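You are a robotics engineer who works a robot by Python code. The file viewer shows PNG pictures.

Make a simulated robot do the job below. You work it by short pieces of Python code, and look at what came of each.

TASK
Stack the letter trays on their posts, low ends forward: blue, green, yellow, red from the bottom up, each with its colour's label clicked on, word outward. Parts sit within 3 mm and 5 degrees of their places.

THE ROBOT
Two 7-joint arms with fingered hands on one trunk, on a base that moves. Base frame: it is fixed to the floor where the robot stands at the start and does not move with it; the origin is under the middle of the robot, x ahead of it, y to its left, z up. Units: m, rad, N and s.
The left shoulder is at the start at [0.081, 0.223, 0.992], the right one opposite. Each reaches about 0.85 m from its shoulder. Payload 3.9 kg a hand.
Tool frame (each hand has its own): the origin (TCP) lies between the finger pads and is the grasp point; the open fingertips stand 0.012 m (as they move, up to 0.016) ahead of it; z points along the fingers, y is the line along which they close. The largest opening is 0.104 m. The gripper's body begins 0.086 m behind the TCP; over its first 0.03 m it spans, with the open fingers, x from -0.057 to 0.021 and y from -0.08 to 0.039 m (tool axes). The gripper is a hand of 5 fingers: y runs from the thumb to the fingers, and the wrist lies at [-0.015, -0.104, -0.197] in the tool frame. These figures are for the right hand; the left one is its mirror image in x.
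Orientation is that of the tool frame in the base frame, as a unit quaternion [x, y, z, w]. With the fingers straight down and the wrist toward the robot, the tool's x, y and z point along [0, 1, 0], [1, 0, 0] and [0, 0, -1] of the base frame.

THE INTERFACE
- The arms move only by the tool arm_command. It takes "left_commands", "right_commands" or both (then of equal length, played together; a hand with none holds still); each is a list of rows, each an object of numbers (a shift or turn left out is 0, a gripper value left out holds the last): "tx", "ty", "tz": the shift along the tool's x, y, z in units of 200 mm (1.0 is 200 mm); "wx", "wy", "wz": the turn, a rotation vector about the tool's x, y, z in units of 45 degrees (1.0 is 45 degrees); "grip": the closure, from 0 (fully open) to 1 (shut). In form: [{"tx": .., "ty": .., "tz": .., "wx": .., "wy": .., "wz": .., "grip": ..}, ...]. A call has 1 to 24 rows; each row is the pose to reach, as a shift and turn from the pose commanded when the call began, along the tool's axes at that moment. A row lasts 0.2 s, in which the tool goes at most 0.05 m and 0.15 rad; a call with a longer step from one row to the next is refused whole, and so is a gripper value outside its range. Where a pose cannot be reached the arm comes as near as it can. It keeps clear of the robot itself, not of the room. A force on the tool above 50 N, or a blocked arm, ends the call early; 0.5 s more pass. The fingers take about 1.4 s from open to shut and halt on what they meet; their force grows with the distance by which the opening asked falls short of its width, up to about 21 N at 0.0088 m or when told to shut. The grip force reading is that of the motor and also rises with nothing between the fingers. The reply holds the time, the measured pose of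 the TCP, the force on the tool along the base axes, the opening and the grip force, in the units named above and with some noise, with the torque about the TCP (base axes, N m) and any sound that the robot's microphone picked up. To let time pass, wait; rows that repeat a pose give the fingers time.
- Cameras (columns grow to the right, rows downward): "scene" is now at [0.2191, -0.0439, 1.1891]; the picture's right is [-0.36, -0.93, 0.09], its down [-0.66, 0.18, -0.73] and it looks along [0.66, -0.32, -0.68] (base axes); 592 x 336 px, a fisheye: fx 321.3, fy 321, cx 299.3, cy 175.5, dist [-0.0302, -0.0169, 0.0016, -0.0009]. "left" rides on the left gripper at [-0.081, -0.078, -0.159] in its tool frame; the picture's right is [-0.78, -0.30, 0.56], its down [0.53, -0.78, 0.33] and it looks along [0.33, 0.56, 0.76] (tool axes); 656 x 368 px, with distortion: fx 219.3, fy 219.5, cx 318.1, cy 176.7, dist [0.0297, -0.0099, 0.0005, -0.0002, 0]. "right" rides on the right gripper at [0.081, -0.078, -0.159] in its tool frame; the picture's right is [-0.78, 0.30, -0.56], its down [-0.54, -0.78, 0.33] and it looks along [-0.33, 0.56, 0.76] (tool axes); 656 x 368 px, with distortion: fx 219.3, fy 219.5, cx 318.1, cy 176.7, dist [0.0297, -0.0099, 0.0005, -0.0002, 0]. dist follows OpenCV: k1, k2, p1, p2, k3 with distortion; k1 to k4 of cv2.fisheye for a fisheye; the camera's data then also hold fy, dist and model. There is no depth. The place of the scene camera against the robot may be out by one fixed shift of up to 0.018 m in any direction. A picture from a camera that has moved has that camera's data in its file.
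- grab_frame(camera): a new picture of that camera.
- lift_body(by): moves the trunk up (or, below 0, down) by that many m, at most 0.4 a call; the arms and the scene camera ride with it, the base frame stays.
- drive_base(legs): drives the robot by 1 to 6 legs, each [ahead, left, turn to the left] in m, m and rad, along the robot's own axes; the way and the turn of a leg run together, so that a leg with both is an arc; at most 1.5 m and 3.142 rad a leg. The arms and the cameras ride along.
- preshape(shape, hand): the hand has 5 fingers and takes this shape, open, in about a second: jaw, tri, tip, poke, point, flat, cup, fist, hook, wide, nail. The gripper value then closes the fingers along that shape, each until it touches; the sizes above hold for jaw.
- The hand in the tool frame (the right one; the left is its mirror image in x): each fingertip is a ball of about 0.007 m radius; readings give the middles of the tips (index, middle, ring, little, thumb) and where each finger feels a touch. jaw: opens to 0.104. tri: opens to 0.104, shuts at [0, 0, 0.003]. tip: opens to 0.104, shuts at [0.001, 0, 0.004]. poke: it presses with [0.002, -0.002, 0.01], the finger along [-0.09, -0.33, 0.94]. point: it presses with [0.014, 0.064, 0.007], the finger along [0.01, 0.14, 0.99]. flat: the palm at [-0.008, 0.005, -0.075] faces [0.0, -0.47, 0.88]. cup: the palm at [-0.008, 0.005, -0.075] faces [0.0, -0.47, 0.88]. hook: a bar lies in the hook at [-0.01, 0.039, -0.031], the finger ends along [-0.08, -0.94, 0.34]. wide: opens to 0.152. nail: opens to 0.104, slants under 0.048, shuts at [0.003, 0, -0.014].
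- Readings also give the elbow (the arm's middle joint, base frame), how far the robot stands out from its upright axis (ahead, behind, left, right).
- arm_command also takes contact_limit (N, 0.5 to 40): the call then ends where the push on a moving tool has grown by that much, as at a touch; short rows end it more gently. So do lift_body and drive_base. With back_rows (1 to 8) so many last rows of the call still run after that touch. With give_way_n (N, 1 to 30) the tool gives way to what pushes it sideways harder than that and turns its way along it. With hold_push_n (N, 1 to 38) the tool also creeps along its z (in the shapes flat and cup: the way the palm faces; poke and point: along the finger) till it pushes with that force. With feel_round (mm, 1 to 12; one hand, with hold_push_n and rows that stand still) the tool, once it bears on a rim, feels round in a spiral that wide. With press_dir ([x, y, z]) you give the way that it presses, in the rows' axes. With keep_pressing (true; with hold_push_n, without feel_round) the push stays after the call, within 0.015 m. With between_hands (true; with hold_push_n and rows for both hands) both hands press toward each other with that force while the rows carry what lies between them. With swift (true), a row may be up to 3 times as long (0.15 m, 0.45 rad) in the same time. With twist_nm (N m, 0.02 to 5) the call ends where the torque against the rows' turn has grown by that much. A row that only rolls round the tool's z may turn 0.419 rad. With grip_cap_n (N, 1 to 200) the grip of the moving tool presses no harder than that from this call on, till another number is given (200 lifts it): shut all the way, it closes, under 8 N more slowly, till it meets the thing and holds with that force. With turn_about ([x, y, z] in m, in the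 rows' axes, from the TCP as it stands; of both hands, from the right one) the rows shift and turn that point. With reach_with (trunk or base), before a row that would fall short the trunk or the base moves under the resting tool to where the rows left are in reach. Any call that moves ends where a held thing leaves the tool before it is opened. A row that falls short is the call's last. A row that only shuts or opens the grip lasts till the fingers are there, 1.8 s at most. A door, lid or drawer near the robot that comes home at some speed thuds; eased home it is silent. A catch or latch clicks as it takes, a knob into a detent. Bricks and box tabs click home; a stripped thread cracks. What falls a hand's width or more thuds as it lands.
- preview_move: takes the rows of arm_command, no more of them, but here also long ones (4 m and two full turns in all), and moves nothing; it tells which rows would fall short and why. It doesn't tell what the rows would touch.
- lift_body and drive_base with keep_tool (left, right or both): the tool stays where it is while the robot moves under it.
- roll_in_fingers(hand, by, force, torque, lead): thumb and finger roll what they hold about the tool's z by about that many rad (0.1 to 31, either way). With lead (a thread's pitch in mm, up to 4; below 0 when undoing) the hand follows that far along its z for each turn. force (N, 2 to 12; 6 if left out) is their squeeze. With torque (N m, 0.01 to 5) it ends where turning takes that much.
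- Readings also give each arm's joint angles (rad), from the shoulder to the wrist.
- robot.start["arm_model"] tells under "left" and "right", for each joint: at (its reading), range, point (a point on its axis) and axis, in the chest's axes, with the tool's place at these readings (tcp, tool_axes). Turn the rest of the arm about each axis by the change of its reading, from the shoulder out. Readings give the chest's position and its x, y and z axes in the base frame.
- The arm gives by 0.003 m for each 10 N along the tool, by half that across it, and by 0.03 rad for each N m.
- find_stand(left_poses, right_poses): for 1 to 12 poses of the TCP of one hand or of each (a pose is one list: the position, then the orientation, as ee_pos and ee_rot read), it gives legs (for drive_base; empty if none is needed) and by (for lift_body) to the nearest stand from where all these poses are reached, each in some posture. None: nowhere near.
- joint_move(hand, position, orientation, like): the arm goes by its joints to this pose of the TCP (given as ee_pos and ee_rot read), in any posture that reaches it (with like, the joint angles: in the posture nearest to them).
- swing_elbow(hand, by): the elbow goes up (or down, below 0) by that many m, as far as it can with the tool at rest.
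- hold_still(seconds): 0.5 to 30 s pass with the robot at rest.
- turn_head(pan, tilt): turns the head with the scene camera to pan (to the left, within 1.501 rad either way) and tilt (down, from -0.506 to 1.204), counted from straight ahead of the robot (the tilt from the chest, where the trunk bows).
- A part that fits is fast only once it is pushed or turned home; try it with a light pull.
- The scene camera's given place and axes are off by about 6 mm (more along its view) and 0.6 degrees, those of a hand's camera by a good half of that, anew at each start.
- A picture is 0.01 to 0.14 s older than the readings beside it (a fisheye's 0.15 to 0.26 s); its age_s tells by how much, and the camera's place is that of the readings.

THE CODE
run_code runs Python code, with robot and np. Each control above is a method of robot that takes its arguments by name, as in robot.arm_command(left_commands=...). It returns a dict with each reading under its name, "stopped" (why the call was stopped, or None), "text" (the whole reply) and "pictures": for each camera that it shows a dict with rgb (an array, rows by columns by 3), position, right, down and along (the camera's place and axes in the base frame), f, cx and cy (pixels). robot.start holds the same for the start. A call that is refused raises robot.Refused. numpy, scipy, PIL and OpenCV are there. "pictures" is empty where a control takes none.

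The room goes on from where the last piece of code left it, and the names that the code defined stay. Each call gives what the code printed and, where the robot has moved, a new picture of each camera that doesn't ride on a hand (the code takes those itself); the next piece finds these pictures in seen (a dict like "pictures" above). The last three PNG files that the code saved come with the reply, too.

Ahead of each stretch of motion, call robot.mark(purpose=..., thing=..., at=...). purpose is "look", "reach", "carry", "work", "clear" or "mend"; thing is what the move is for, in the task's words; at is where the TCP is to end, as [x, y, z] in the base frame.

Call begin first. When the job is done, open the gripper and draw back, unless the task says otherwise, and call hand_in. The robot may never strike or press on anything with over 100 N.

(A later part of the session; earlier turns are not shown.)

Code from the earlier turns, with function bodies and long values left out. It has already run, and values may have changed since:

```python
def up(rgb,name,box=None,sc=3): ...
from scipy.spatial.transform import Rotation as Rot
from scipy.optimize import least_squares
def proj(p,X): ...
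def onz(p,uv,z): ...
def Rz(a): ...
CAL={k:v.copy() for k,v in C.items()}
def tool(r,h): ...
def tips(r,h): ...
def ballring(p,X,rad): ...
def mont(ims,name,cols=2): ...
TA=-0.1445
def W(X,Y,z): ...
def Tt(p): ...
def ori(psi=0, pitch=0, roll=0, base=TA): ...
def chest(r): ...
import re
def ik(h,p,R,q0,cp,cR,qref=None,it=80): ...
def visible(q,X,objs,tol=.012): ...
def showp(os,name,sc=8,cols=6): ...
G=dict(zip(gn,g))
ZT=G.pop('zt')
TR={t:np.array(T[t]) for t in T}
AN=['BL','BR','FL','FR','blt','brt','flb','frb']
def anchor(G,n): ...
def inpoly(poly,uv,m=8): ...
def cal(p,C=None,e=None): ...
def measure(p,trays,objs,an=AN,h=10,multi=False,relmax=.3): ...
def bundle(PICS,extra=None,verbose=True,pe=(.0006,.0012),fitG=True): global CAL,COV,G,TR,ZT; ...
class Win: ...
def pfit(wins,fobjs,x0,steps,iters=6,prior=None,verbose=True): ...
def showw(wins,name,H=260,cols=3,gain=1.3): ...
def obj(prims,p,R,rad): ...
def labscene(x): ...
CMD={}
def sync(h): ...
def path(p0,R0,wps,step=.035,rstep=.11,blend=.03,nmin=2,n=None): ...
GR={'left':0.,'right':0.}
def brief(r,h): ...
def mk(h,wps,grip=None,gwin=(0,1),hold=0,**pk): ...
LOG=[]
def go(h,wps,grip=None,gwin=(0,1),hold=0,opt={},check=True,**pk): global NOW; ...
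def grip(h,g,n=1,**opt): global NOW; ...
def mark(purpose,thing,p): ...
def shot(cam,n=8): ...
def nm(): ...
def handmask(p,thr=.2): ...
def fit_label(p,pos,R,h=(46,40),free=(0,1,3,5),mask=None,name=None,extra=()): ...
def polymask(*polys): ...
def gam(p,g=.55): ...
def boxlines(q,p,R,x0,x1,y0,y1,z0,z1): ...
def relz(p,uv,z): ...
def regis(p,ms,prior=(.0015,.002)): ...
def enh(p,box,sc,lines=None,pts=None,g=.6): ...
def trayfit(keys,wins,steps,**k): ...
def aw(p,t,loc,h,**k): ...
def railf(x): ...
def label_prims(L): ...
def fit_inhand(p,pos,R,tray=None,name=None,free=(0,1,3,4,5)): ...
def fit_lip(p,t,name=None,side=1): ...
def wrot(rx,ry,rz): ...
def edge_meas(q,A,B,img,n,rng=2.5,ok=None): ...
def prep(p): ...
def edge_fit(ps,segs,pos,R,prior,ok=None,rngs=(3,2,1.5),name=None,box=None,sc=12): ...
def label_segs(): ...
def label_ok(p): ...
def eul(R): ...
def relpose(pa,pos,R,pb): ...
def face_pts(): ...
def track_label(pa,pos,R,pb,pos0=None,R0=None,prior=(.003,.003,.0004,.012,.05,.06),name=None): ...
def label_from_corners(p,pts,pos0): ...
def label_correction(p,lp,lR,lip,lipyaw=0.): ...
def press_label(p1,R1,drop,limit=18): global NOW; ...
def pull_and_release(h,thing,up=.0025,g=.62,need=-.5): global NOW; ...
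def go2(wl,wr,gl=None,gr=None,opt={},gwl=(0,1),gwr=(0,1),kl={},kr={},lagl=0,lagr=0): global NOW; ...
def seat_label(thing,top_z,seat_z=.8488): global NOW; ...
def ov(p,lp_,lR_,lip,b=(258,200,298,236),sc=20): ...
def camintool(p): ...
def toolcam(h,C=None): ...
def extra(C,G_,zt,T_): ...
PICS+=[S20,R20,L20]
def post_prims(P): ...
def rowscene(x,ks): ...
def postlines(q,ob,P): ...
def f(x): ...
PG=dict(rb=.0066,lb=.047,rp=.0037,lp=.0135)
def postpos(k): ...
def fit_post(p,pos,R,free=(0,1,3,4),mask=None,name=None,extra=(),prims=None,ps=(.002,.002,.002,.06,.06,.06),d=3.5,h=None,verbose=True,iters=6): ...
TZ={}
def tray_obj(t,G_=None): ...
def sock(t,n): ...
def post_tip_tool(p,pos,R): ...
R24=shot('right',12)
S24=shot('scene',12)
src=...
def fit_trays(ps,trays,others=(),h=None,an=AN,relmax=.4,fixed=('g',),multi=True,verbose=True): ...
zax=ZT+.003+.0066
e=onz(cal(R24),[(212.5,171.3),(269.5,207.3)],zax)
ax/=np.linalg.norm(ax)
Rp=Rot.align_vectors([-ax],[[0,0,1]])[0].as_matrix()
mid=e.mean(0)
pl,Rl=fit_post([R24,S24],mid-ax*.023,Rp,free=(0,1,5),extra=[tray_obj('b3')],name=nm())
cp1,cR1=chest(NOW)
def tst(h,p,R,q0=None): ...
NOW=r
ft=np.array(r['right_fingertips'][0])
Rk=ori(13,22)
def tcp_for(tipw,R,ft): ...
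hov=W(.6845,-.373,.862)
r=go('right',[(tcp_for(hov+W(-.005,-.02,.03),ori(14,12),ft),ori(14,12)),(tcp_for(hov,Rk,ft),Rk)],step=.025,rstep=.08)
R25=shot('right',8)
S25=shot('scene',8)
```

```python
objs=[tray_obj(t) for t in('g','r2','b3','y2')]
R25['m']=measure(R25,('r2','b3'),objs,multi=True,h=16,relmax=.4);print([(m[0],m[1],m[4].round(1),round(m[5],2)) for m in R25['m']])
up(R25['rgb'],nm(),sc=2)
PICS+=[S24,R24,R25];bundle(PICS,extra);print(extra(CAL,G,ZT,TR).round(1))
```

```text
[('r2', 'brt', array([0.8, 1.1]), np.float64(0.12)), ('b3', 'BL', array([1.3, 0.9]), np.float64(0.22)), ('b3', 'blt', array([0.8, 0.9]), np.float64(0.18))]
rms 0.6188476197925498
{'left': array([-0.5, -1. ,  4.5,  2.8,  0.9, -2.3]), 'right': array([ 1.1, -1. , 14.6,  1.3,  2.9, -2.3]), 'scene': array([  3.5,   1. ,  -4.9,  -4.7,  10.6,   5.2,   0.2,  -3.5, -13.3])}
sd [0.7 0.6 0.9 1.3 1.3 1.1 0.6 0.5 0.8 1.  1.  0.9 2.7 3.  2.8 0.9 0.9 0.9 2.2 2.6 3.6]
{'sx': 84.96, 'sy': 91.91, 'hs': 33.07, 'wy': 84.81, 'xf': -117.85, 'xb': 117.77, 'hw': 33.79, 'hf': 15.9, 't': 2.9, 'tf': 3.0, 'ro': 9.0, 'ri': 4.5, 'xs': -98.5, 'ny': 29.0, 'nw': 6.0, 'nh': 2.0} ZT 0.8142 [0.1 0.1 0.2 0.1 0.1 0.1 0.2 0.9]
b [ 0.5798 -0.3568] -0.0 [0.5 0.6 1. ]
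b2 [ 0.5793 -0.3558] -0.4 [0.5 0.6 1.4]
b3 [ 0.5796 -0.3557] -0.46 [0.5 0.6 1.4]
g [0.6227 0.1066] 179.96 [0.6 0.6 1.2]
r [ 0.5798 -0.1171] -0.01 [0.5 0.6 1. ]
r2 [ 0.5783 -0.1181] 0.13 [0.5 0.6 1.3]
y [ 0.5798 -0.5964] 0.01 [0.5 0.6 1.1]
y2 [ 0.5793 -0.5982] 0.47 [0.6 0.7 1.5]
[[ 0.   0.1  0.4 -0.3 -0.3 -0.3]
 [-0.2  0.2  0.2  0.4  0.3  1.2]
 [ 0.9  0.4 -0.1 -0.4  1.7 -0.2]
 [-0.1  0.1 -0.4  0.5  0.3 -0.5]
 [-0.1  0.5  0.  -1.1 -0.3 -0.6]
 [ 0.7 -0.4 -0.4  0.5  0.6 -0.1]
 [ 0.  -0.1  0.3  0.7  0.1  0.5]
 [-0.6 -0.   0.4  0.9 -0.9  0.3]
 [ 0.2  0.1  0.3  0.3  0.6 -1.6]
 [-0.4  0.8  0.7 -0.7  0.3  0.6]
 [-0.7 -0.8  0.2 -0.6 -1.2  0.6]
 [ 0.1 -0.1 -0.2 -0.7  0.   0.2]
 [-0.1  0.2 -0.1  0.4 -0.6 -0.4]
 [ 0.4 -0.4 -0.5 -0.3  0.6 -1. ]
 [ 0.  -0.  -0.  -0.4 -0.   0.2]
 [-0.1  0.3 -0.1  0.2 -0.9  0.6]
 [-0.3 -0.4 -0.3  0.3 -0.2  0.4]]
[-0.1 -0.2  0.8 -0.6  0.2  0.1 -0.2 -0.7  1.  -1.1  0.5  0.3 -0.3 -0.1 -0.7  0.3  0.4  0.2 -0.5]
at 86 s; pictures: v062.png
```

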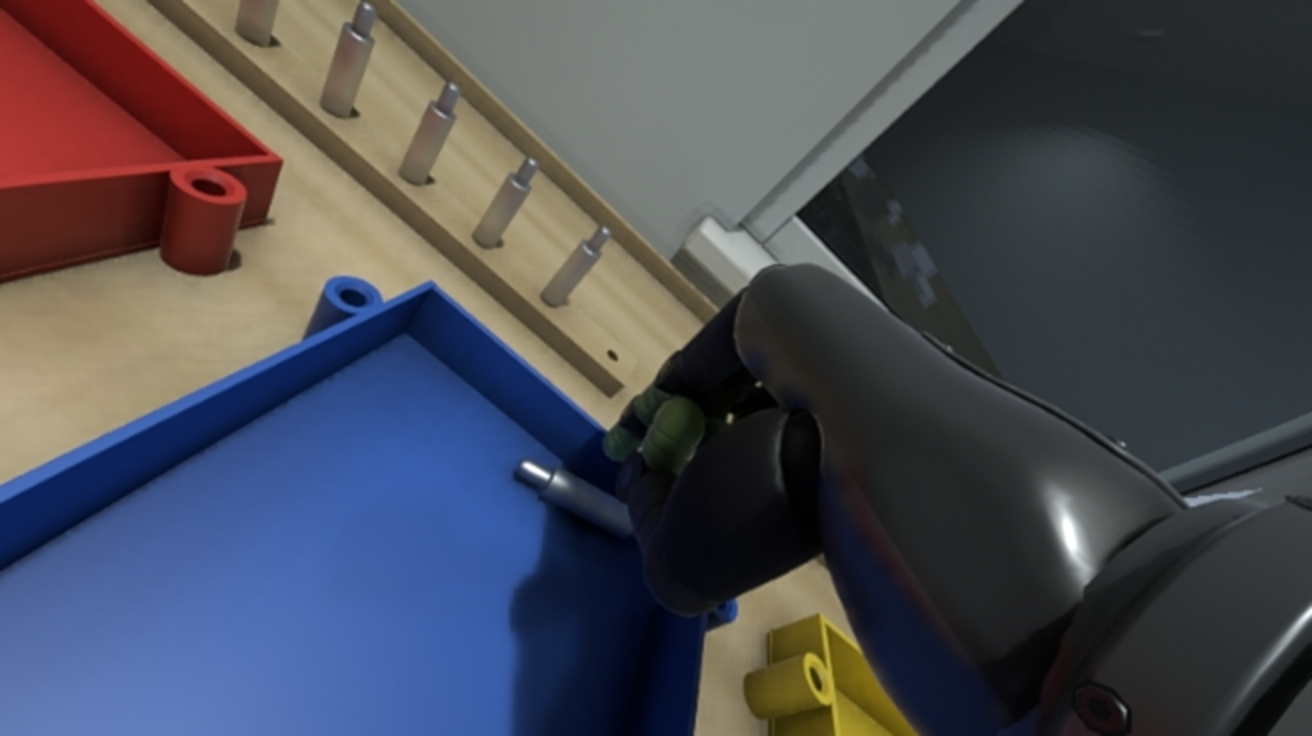

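```python
ft=np.array(NOW['right_fingertips'][0]);print(ft);sync('right')
mark('mend','post',tcp_for(W(.65,-.381,.8275),Rk,ft))
w=[(tcp_for(W(*p),Rk,ft),Rk) for p in((.6845,-.373,.852),(.6845,-.373,.835),(.6815,-.374,.828),(.650,-.381,.8275))]
r=go('right',w,opt=dict(contact_limit=5),step=.006,blend=.002)
print((Tt(tips(NOW,'right').T).T*1000).round(1)[0])
```

```text
[0.0019 0.0007 0.0034]
right t 88.9 T [ 678.  -377.2  835.1] rot [  2.7 -22.3  12.7] F [ 0.2  0.  -0.3] M [ 0.03 -0.03  0.  ] w 0.0002 gf 0.1 elb [ 0.36 -0.69  1.  ] stop stopped in row 9 (right hand): the force on the tool changed by as much as was asked; the commanded pose now lies on the row's line, as far along as the tool got
   > right joints allow a turn about the tool's z of: [2.269, -0.698]
   > stopped in row 9 (right hand): the force on the tool changed by as much as was asked; the commanded pose now lies on the row's line, as far along as the tool got
[ 678.7 -374.8  833. ]
at 89 s; pictures: scene
```

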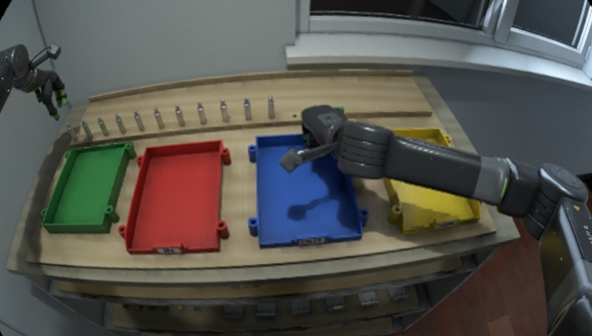

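```python
R26=shot('right',8);q=cal(R26);print(NOW['right_fingertips'],NOW.get('right_touch'))
enh(R26,(220,150,380,280),8,lines=[ballring(q,tips(NOW,'right')[0],.007)]+postlines(q,obj([],pl,Rl,1),PG)).save(nm())
```

```text
[[0.0022, 0.0003, 0.0024], [-0.0082, -0.0043, -0.0469], [-0.0247, -0.0081, -0.0555], [-0.0378, -0.0094, -0.0608], [0.0057, -0.0035, -0.041]] None
at 89 s; pictures: v063.png
```

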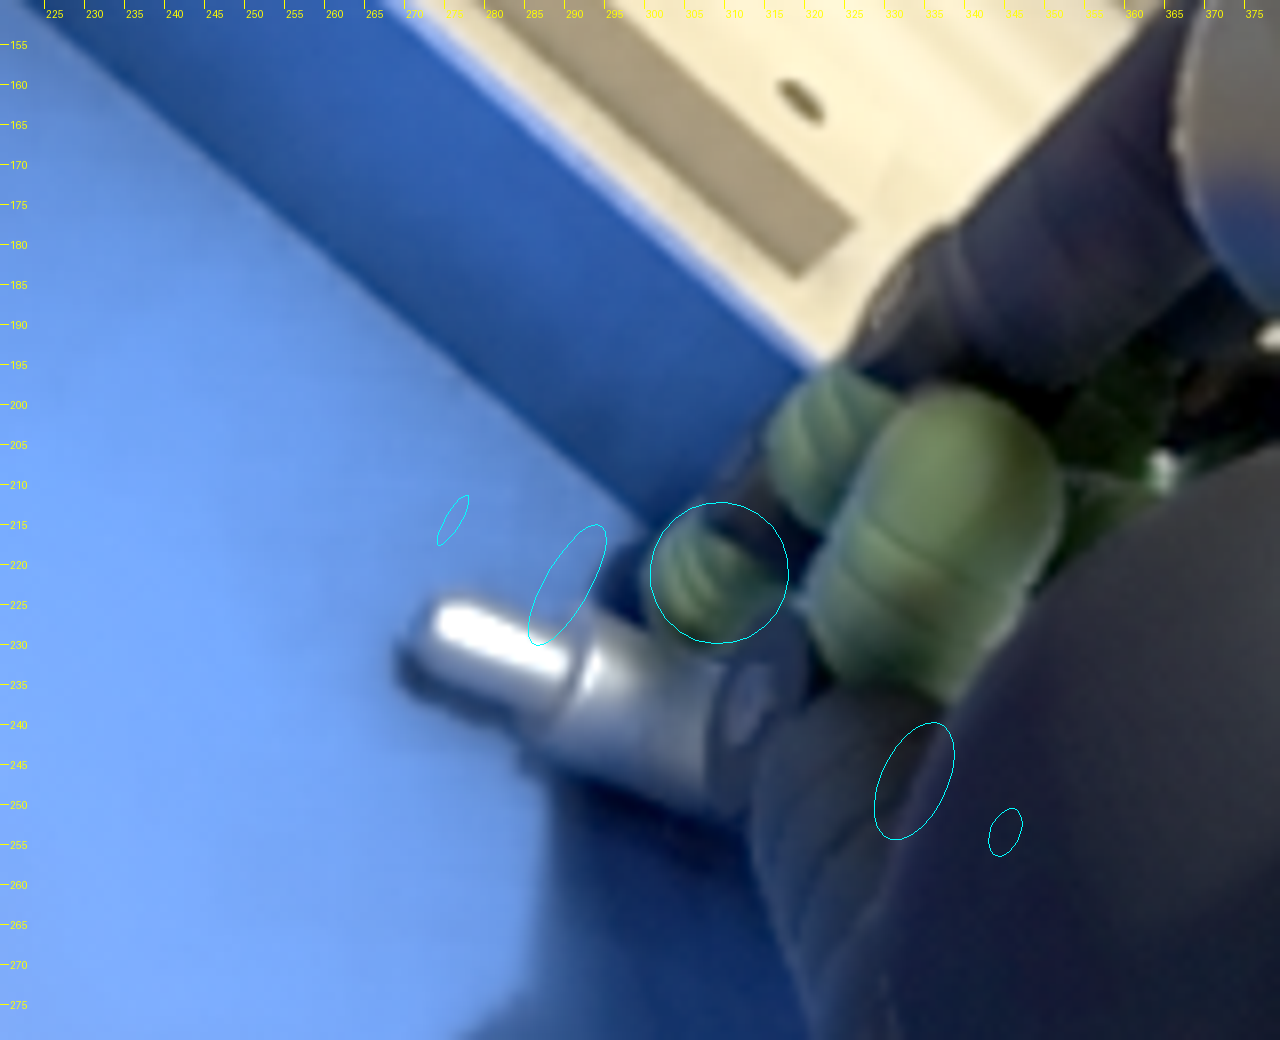

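```python
ft=np.array([.002,.0005,.003]);Rk2=CMD['right'][1]
w=[(tcp_for(W(*p),Rk2,ft),Rk2) for p in((.681,-.379,.8275),(.6585,-.386,.8268))]
mark('mend','post',w[-1][0])
r=go('right',w,opt=dict(contact_limit=5),step=.004,blend=.002)
print((Tt(tips(NOW,'right').T).T*1000).round(1)[0])
p0=CMD['right'][0];w=[(p0+W(.004,0,.02),Rk2),(p0+W(0,.01,.06),ori(18,5,-15))]
r=go('right',w,step=.03)
R27=shot('right',8);S27=shot('scene',8);up(R27['rgb'],nm(),sc=2)
```

```text
right t 91.6 T [ 657.7 -388.7  829.5] rot [  2.7 -22.3  12.7] F [-0.9 -0.5  0.9] M [ 0.03 -0.04 -0.01] w 0.0002 gf 0.1 elb [ 0.35 -0.71  0.99] stop None
   > right joints allow a turn about the tool's z of: [2.094, -1.047]
[ 657.6 -385.5  826.6]
right t 93.1 T [ 657.  -376.1  889.4] rot [-14.   -7.2  18.9] F [ 0.2  0.5 -0.8] M [0.02 0.01 0.01] w 0.0002 gf 0.1 elb [ 0.4  -0.66  1.06] stop None
   > right joints allow a turn about the tool's z of: [2.793, -2.443]
at 93 s; pictures: scene, v064.png
```

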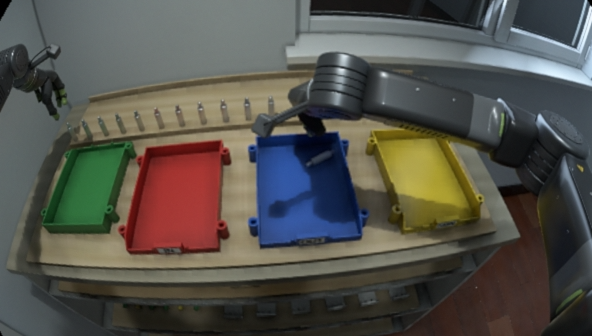

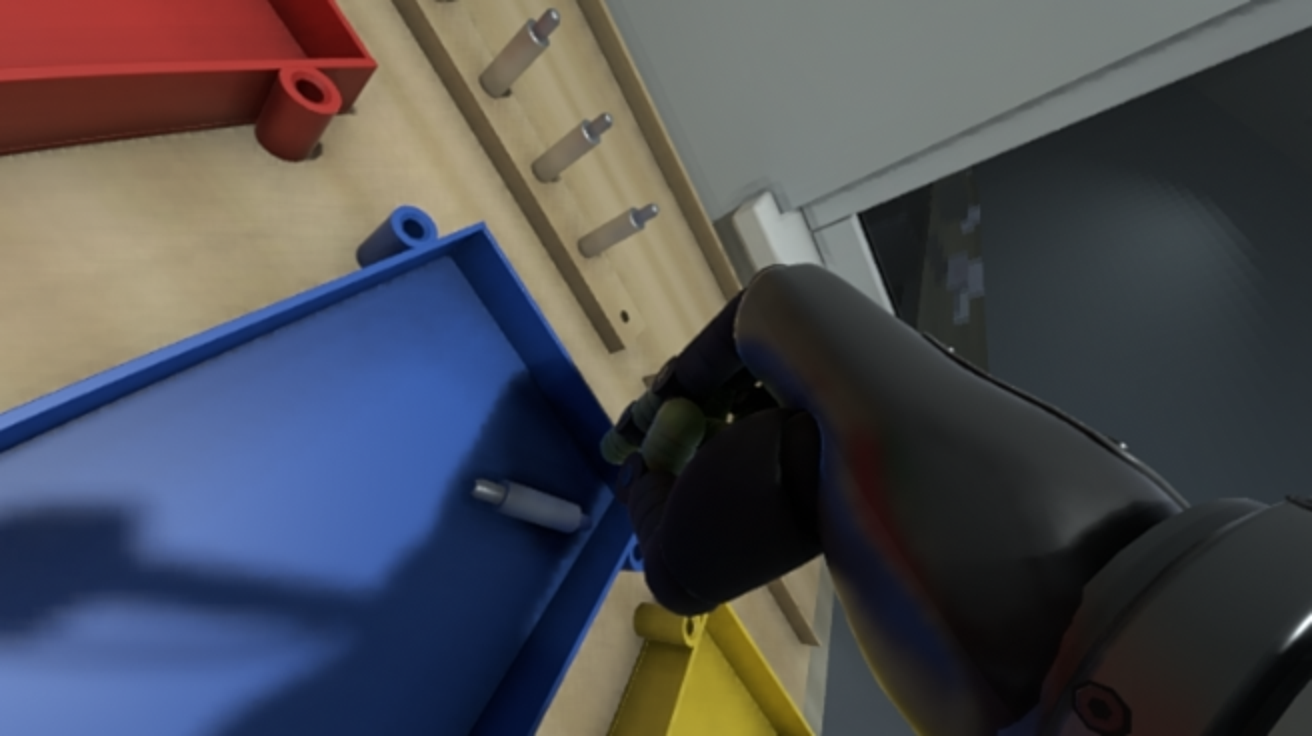

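```python
R27=shot('right',12);S27=shot('scene',12)
TR['b4']=TR['b3'].copy();fit_trays([S27,R27],['b4'],fixed=('g','r2','y2'))
e=onz(cal(R27),[(237.5,243.3),(295,260)],zax);ax=(e[1]-e[0]);print(np.linalg.norm(ax));ax/=np.linalg.norm(ax);Rp=Rot.align_vectors([-ax],[[0,0,1]])[0].as_matrix()
pl,Rl=fit_post([R27,S27],e[0]+ax*.0135,Rp,free=(0,1,5),extra=[tray_obj('b4')],name=nm())
print('ends',Tt(pl+Rl[:,2]*PG['lp']),Tt(pl-Rl[:,2]*(PG['lb']+PG['lp'])));ang=np.degrees(np.arctan2(Tt(Rl[:,2])[1],Tt(Rl[:,2])[0]))-90;print(ang)
mark('mend','post',pl-Rl[:,2]*.009)
r=robot.preshape(shape='tip',hand='right');NOW=r;GR['right']=0.;print(r['right_fingertips'],r['right_width']);sync('right')
```

```text
b4 [ 579.8 -355.6] -0.43
scene 28 [ 0.2  0.1 -0.1 -0.1 -0.3  0.1]
right 4 [-0.1  0.4  0.2 -0.4 -0.   0.1]
rms 0.9
0.07185882337071874
post shoulder [ 637.1 -378.7  823.9] tip [ 666.4 -430.5  823.9] lean [-28.2  49.9] sd [0.2 0.2 5.1]
ends [ 0.6305 -0.367   0.8239] [ 0.6664 -0.4305  0.8239]
29.483433688272598
[[0.0001, 0.0547, 0.0043], [-0.0082, -0.0043, -0.0469], [-0.0247, -0.0081, -0.0555], [-0.0362, -0.0083, -0.0615], [0.0005, -0.056, 0.0022]] 0.0942
at 94 s; pictures: scene, v065.png
```

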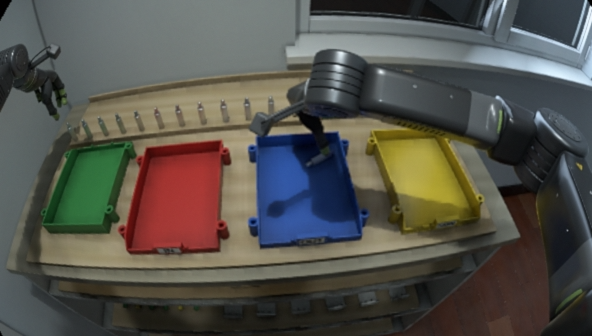

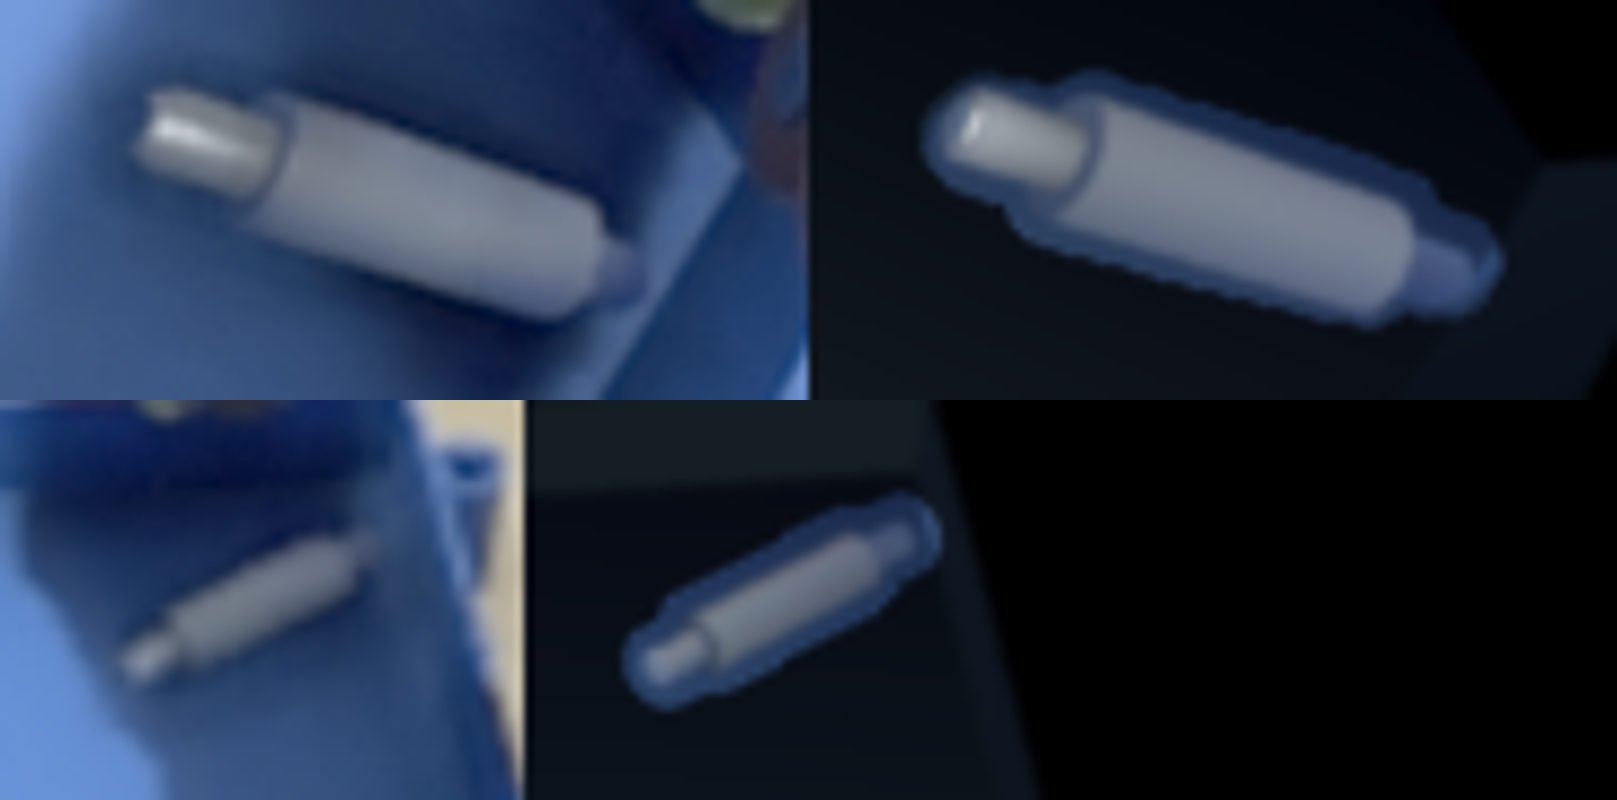

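```python
PC=np.array([.0005,0,.0035]);Rk=ori(ang,0,-35);pin=pl-Rl[:,2]*.011;pg=pin-Rk@PC
r=go('right',[(pg+[0,0,.045],ori(ang-2,0,-31)),(pg+[0,0,.016],Rk)],grip=.72,gwin=(0,.55),step=.018,rstep=.08)
print(r['right_fingertips']);R28=shot('right',12);q=cal(R28)
enh(R28,(220,150,380,290),8,lines=[ballring(toolcam('right'),np.array(X),.007) for X in np.array(r['right_fingertips'])[[0,4]]]+postlines(q,obj([],pl,Rl,1),PG)).save(nm())
R28['m']=measure(R28,('r2','b4'),[tray_obj('r2'),tray_obj('b4')],multi=True,h=16,relmax=.4);print([(m[0],m[1],m[4].round(1),round(m[5],2)) for m in R28['m']])
```

```text
right t 96.2 T [ 641.4 -387.8  843.6] rot [-34.2  -8.6  28.3] F [ 0.2  0.3 -0.3] M [-0.02 -0.02  0.01] w 0.0278 gf 0.0 elb [ 0.41 -0.64  1.06] stop None
   > right joints allow a turn about the tool's z of: [2.443, -3.316]
[[-0.0002, 0.0209, 0.0042], [-0.0082, -0.0045, -0.0477], [-0.0247, -0.0081, -0.0555], [-0.0372, -0.0077, -0.0623], [0.0, -0.0232, 0.0029]]
[('b4', 'BL', array([ 1. , -1.1]), np.float64(0.25))]
at 96 s; pictures: scene, v066.png
```

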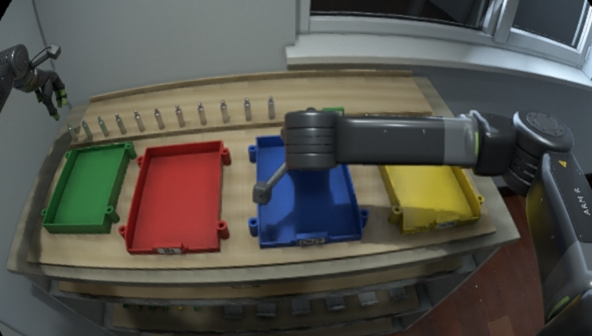

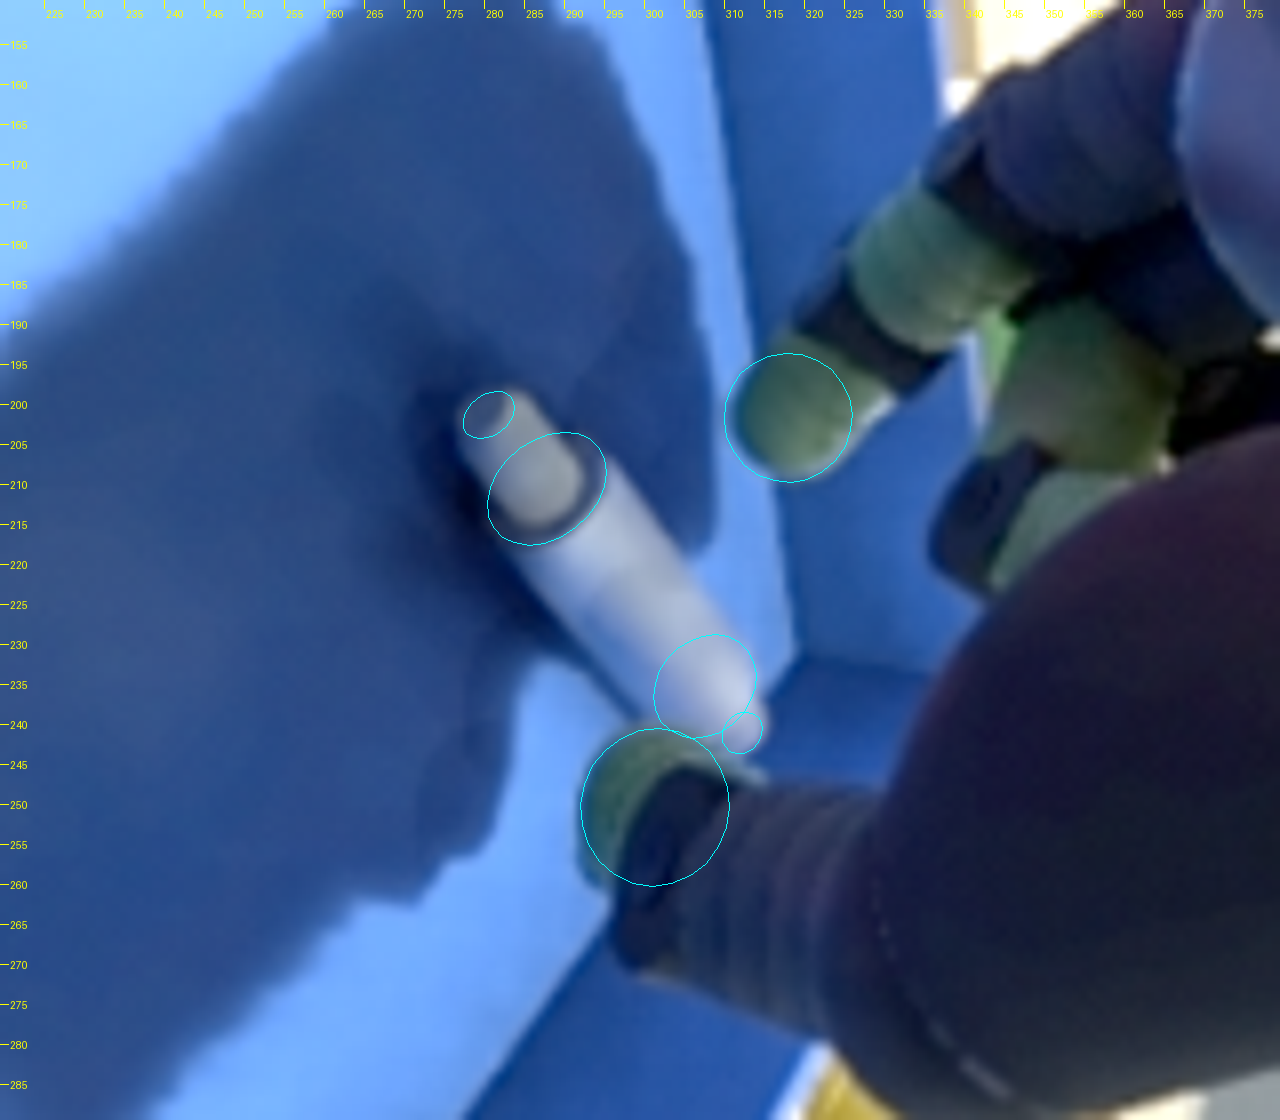

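```python
r=go('right',[(pg-[0,0,.002],Rk)],opt=dict(contact_limit=2),step=.003,blend=0)
print((Tt(tips(NOW,'right').T).T*1000).round(1)[[0,4]])
```

```text
right t 98.4 T [ 641.4 -389.2  827.6] rot [-34.   -8.7  28.3] F [-0.6  0.3  0.3] M [-0.    0.01 -0.02] w 0.0274 gf 0.1 elb [ 0.41 -0.64  1.05] stop stopped in row 8 (right hand): the force on the tool changed by as much as was asked; the commanded pose now lies on the row's line, as far along as the tool got
   > right_touch: [[0.003, 0.0234, 0.0136], -, -, -, -]
   > right joints allow a turn about the tool's z of: [1.047, -2.793]
   > stopped in row 8 (right hand): the force on the tool changed by as much as was asked; the commanded pose now lies on the row's line, as far along as the tool got
[[ 661.5 -381.4  824.4]
 [ 622.  -401.9  825.3]]
at 98 s; pictures: scene
```

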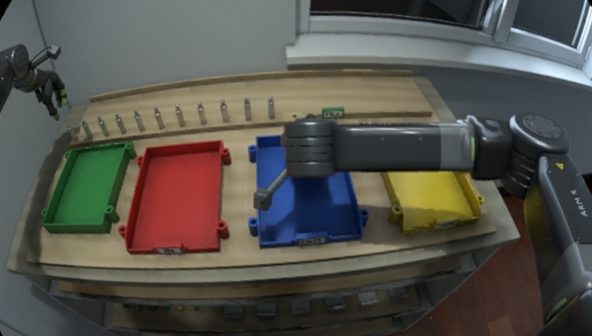

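```python
r=grip('right',1.0,n=2,grip_cap_n=7)
def touches(r,h):
    t=r.get(h+'_touch')
    if t is None: return [None]*5
    if isinstance(t,str): t=eval(re.sub(r'(?<=[\[ ])-(?=[,\]])','None',t))
    return [None if (a is None or isinstance(a,str)) else np.array(a) for a in t]
pt,Rt=tool(NOW,'right');print([None if a is None else (Tt(pt+Rt@a)*1000).round(1) for a in touches(NOW,'right')])
R29=shot('right',8);q=cal(R29);enh(R29,(250,170,360,270),10,lines=postlines(q,obj([],pl,Rl,1),PG)).save(nm())
```

```text
right t 99.3 T [ 641.6 -388.7  829.2] rot [-34.1  -8.7  28.3] F [0.1 0.9 1.9] M [-0.02 -0.01 -0.02] w 0.0 gf 5.6 elb [ 0.41 -0.64  1.05] stop None
   > left_mean force: [0.27, -0.29, -0.1]
   > right_mean force: [0.31, 0.11, 1.19]
   > right_touch: [[0.0018, 0.0055, 0.0071], -, -, -, [-0.0003, -0.0087, 0.0049]]
   > right joints allow a turn about the tool's z of: [1.047, -2.793]
   tips [[0.0013, 0.0111, 0.0056], [-0.0082, -0.0037, -0.0468], [-0.0247, -0.0081, -0.0555], [-0.0372, -0.0077, -0.0623], [-0.0001, -0.0144, 0.004]]
[array([ 647.6, -388.3,  822.3]), None, None, None, array([ 635.4, -395.6,  825.4])]
at 99 s; pictures: scene, v067.png
```

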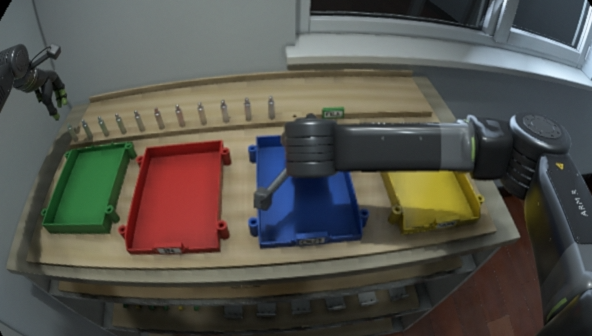

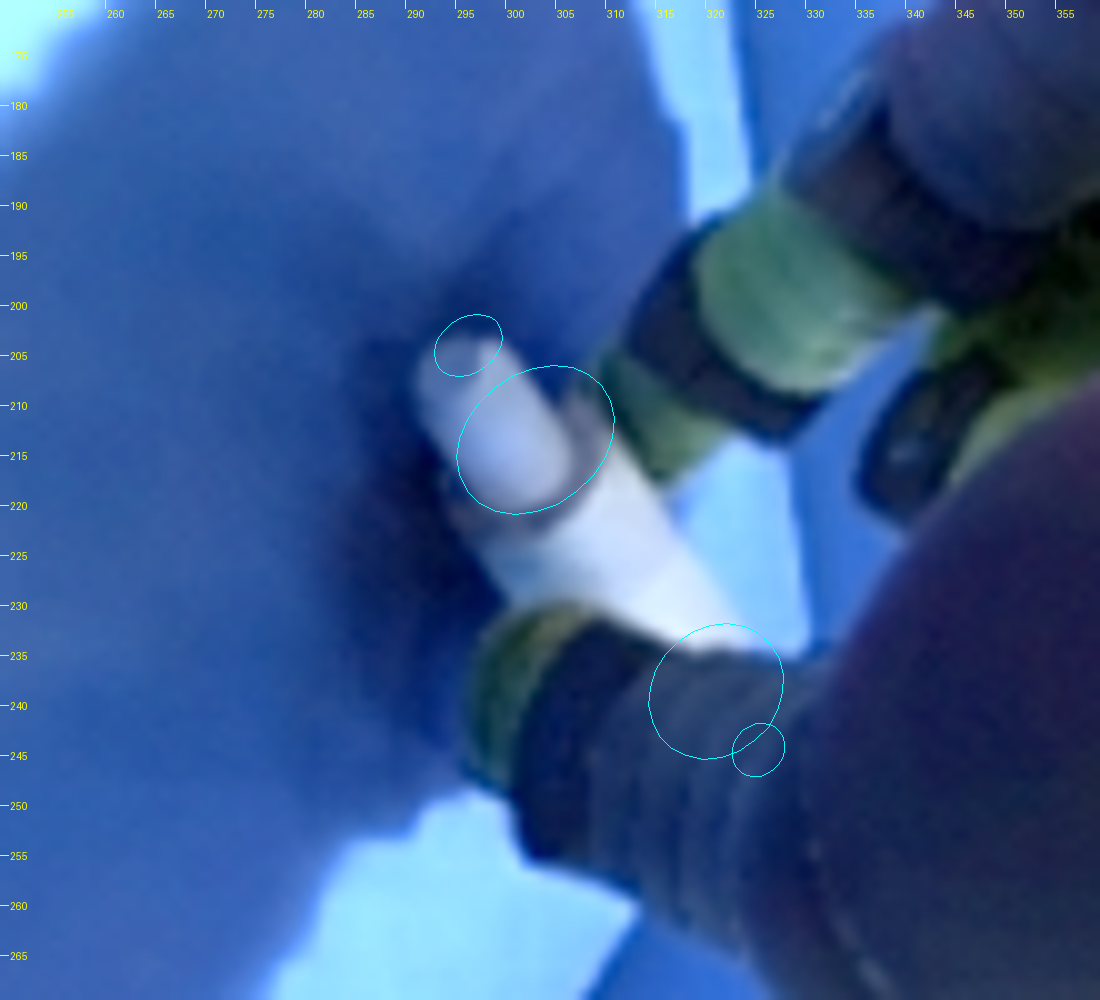

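```python
sync('right');p0,R0_=CMD['right'];mark('mend','post',p0+[0,0,.03])
r=go('right',[(p0+[0,0,.022],R0_)],step=.006,hold=2)
print(r['right_fingertips'])
R30=shot('right',8);enh(R30,(250,170,360,270),10).save(nm())
```

```text
right t 101.1 T [ 642.3 -389.   849. ] rot [-34.1  -8.6  28.3] F [-0.6  0.4 -0.3] M [-0.01 -0.03  0.01] w 0.0088 gf 3.0 elb [ 0.41 -0.64  1.06] stop None
   > left_mean force: [-0.09, -0.05, -0.1]
   > right_mean force: [0.17, -0.09, 0.08]
   > right_touch: [[0.0012, 0.0062, 0.0052], -, -, -, [0.001, -0.0087, 0.004]]
   > right joints allow a turn about the tool's z of: [2.443, -3.316]
[[0.0014, 0.0113, 0.0043], [-0.0077, -0.0048, -0.0536], [-0.0258, -0.0059, -0.0615], [-0.0356, -0.0064, -0.0667], [0.0006, -0.0145, 0.0031]]
at 101 s; pictures: scene, v068.png
```

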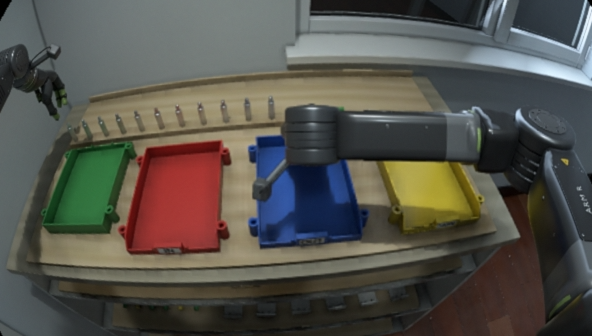

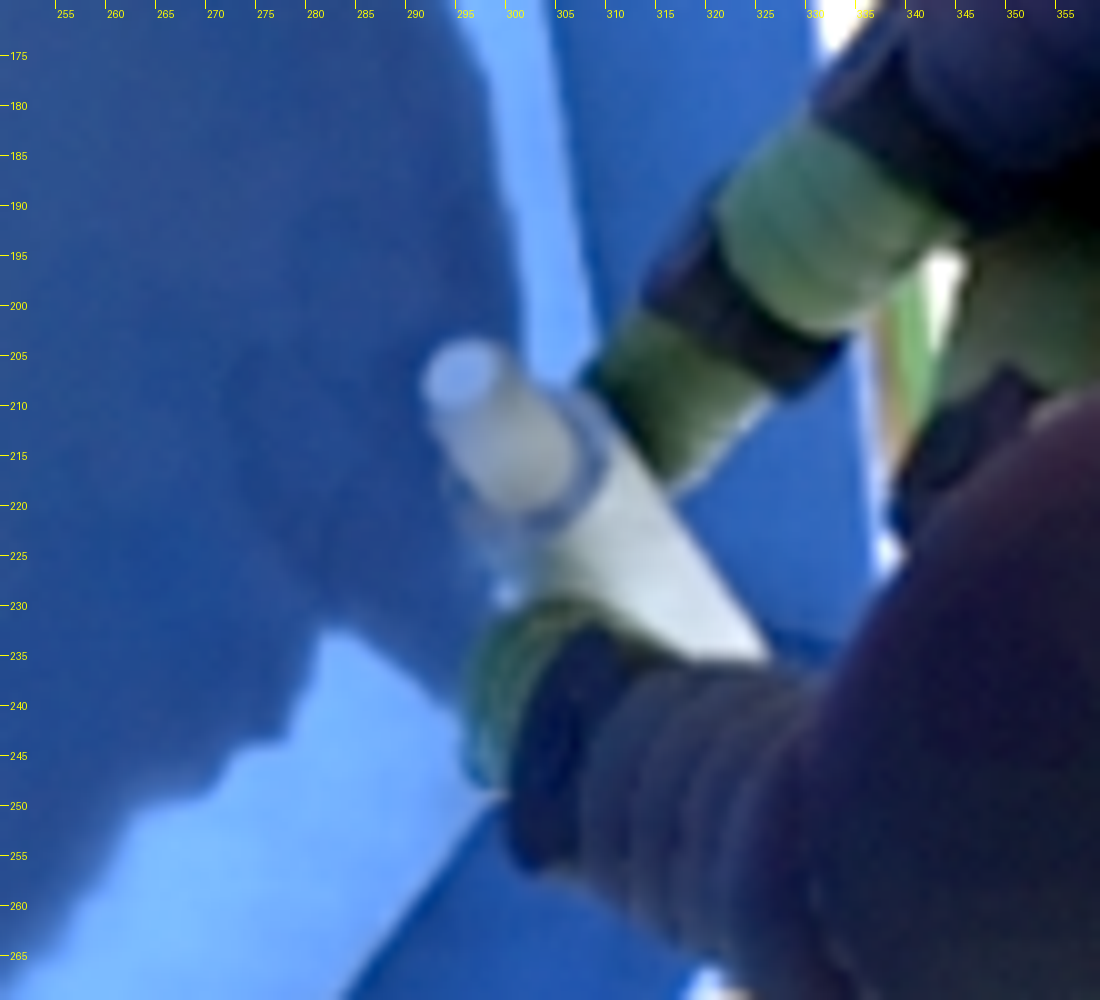

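```python
THM=polymask([(295,232),(303,228.5),(312,231),(319,234),(330,235),(345,215),(400,200),(400,300),(295,300)])
a,b=relpose(R29,pl,Rl,R30);a,b=fit_post(R30,a+W(-.002,0,0),b,free=(0,1,5),mask=THM,name=nm())
ptl,Rtl=post_tip_tool(R30,a,b);tipT=ptl-Rtl[:,2]*(PG['lb']+PG['lp']);print('shoulder in tool',ptl,'axis',Rtl[:,2],'tip',tipT)
def upright(R,axisT):
    v=R@axisT;return Rot.align_vectors([[0,0,1.]],[v])[0].as_matrix()@R
Ri=ori(20,0,55);s=sock('b4','BR');tgt=s+[0,0,.008]-Ri@tipT;print(Tt(tgt),np.degrees(np.arccos((Ri@Rtl[:,2])[2])))
p0,R0_=CMD['right'];mark('mend','post',tgt-[0,0,.021]);GR['right']=1.
r=go('right',[(p0+[0,0,.03],ori(28,0,-15)),(W(.645,-.40,.912),ori(23,0,30)),(tgt+W(-.003,.012,.008),ori(20,0,52)),(tgt,Ri)],grip=1.,step=.02,rstep=.1,hold=1)
print(r['right_fingertips'])
R31=shot('right',12);S31=shot('scene',16)
a,b=relpose(R30,a,b,R31)
enh(R31,(260,170,380,290),8,lines=postlines(cal(R31),obj([],a,b,1),PG),pts=proj(cal(R31),s)).save(nm())
enh(S31,(310,90,380,170),14,lines=postlines(cal(S31),obj([],a,b,1),PG),pts=proj(cal(S31),s),g=.8).save(nm())
```

```text
post shoulder [ 636.1 -379.2  845. ] tip [ 666.3 -430.5  845. ] lean [-29.1  49.4] sd [ 0.4  0.4 13.1]
shoulder in tool [ 0.0112 -0.0003 -0.0016] axis [ 0.8208 -0.0218 -0.5708] tip [-0.0377  0.001   0.0324]
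[ 0.6648 -0.4531  0.9047] 1.2636573969273968
right t 105.6 T [ 665.4 -453.2  904.8] rot [54.   9.6 18.5] F [-0.1 -0.2 -0.2] M [ 0.03 -0.01 -0.01] w 0.0073 gf 3.4 elb [ 0.33 -0.73  1.  ] stop None
   > right_touch: [[0.0018, 0.0056, 0.005], -, -, -, [0.0023, -0.0085, 0.0045]]
   > right joints allow a turn about the tool's z of: [2.094, -1.047]
[[0.0014, 0.0113, 0.0043], [-0.0077, -0.0048, -0.0536], [-0.0258, -0.0059, -0.0615], [-0.0356, -0.0064, -0.0667], [0.0015, -0.0128, 0.0027]]
at 106 s; pictures: scene, v069.png, v070.png, v071.png
```

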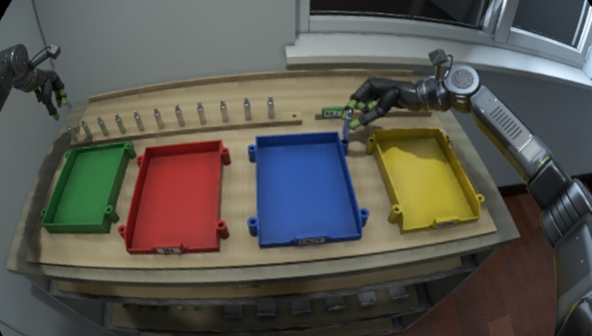

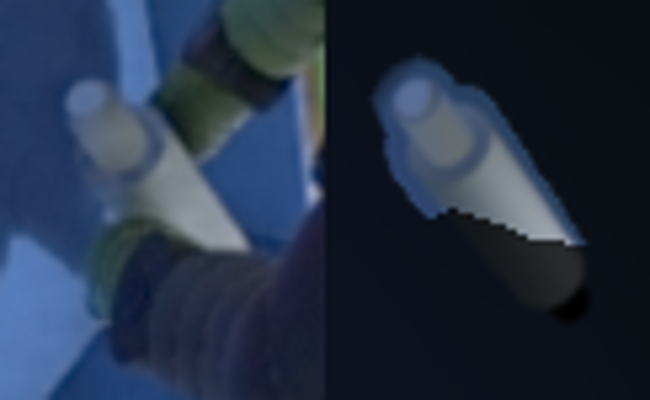

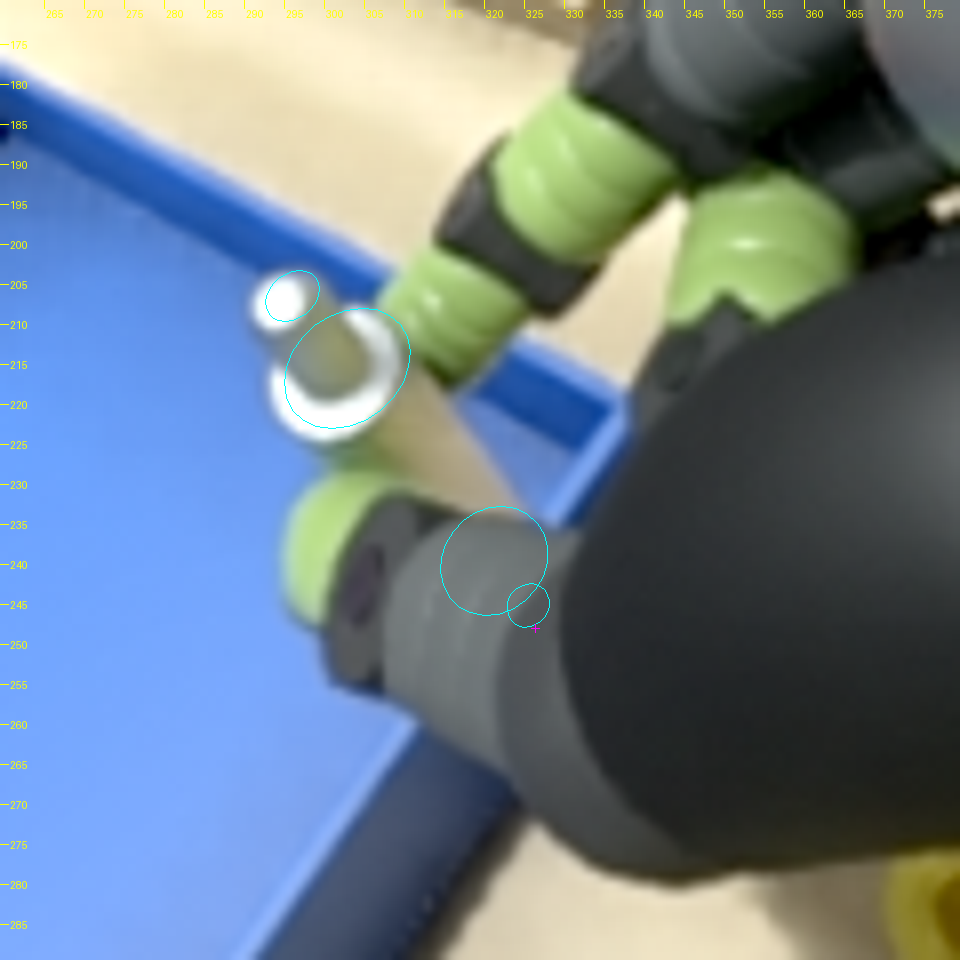

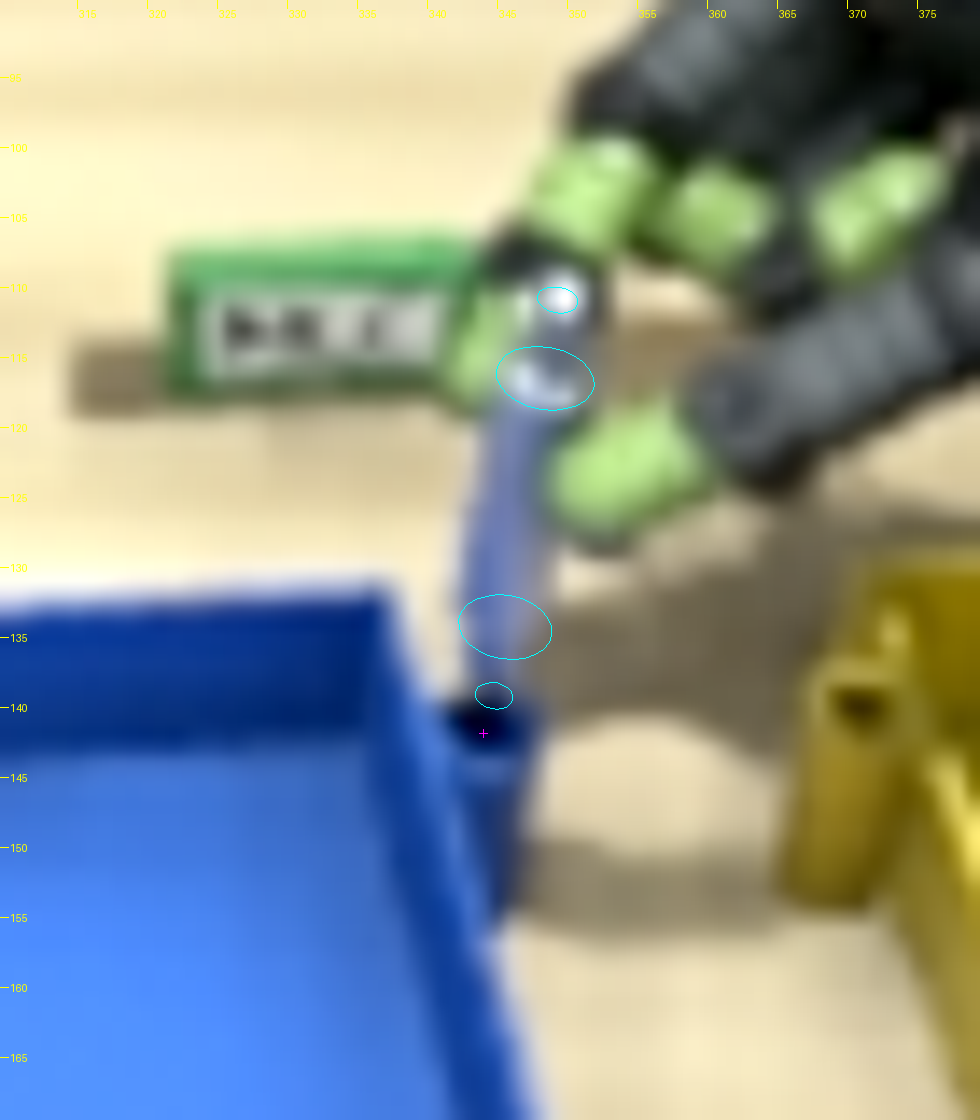

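```python
TR['b5']=TR['b4'].copy();fit_trays([S31,R31],['b5'],fixed=('g','r2','y2'));s=sock('b5','BR')
a,b=relpose(R30,*fit_post(R30,*(lambda t:(t[0]+W(-.002,0,0),t[1]))(relpose(R29,pl,Rl,R30)),free=(0,1,5),mask=THM,verbose=False),R31)
THM2=polymask([(293,232),(303,227.5),(312,230),(319,233),(330,234),(345,215),(400,200),(400,300),(293,300)],[(308,205),(318,198),(327,208),(317,217.5)])
SM=polymask([(348,117),(362,115),(362,130),(348,130)],[(338,104),(344,104),(343,120),(338,120)])
a,b=fit_post([R31,S31],a,b,free=(0,1,2,3,4),mask=[THM2,SM],extra=[tray_obj('b5')],name=nm(),ps=(.002,.002,.001,.04,.04,.04))
print('socket',Tt(s)*1000)
```

```text
b5 [ 579.8 -355.7] -0.41
scene 28 [ 0.2 -0.   0.1 -0.2 -0.4  0.1]
right 19 [-0.8 -0.5  0.   0.7 -1.4  1.8]
rms 0.59
post shoulder [ 661.8 -448.5  915.6] tip [ 664.1 -448.8  856.1] lean [-2.2  0.2] sd [ 0.2  0.3  0.4 13.  12.5]
socket [ 664.1056 -448.2561  847.2568]
at 106 s; pictures: v072.png
```

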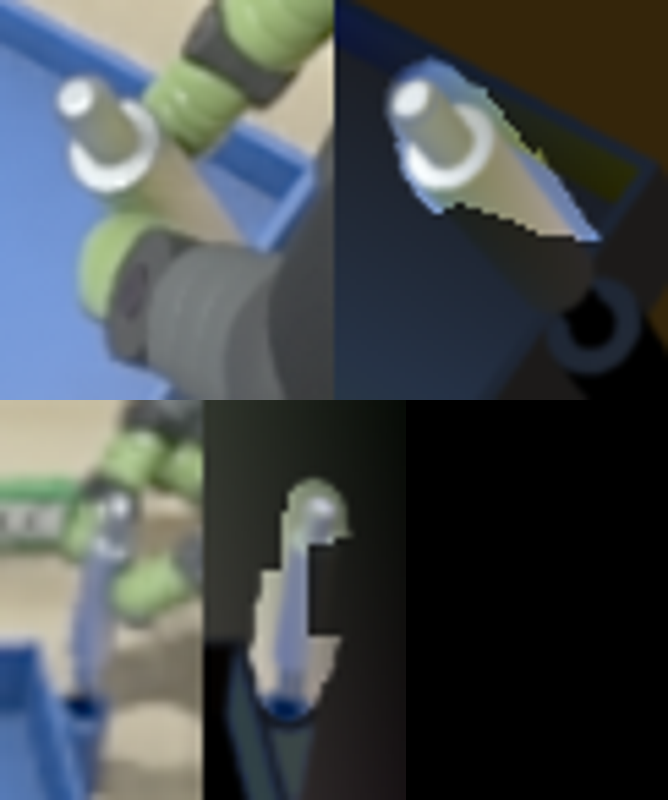

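```python
p0,R0_=CMD['right'];tip=a-b[:,2]*(PG['lb']+PG['lp']);dR=wrot(0,1.5,0);pt=tool(NOW,'right')[0]
p1=p0+(dR@(pt-tip)-(pt-tip))+W(0,.0004,0);R1=dR@R0_
mark('mend','post',p1-[0,0,.0223])
r=go('right',[(p1-[0,0,.004],R1),(p1-[0,0,.025],R1)],opt=dict(contact_limit=3),step=.003,blend=0,rstep=.02)
print(r['right_fingertips'])
R32=shot('right',8);S32=shot('scene',12);mont([enh(R32,(260,170,380,290),7),enh(S32,(310,90,380,170),10,g=.8)],nm())
```

```text
right t 107.8 T [ 667.  -452.7  878.7] rot [54.4 11.  17.8] F [-0.8 -0.5  0.5] M [0.02 0.   0.02] w 0.0073 gf 3.8 elb [ 0.33 -0.72  0.99] stop None
   > right_touch: [[0.0011, 0.0063, 0.005], -, -, -, [0.002, -0.0078, 0.005]]
   > right joints allow a turn about the tool's z of: [2.094, -0.873]
[[0.0014, 0.0113, 0.0043], [-0.0077, -0.0048, -0.0536], [-0.0258, -0.0059, -0.0615], [-0.0356, -0.0064, -0.0667], [0.0015, -0.0128, 0.0027]]
at 108 s; pictures: scene, v073.png
```

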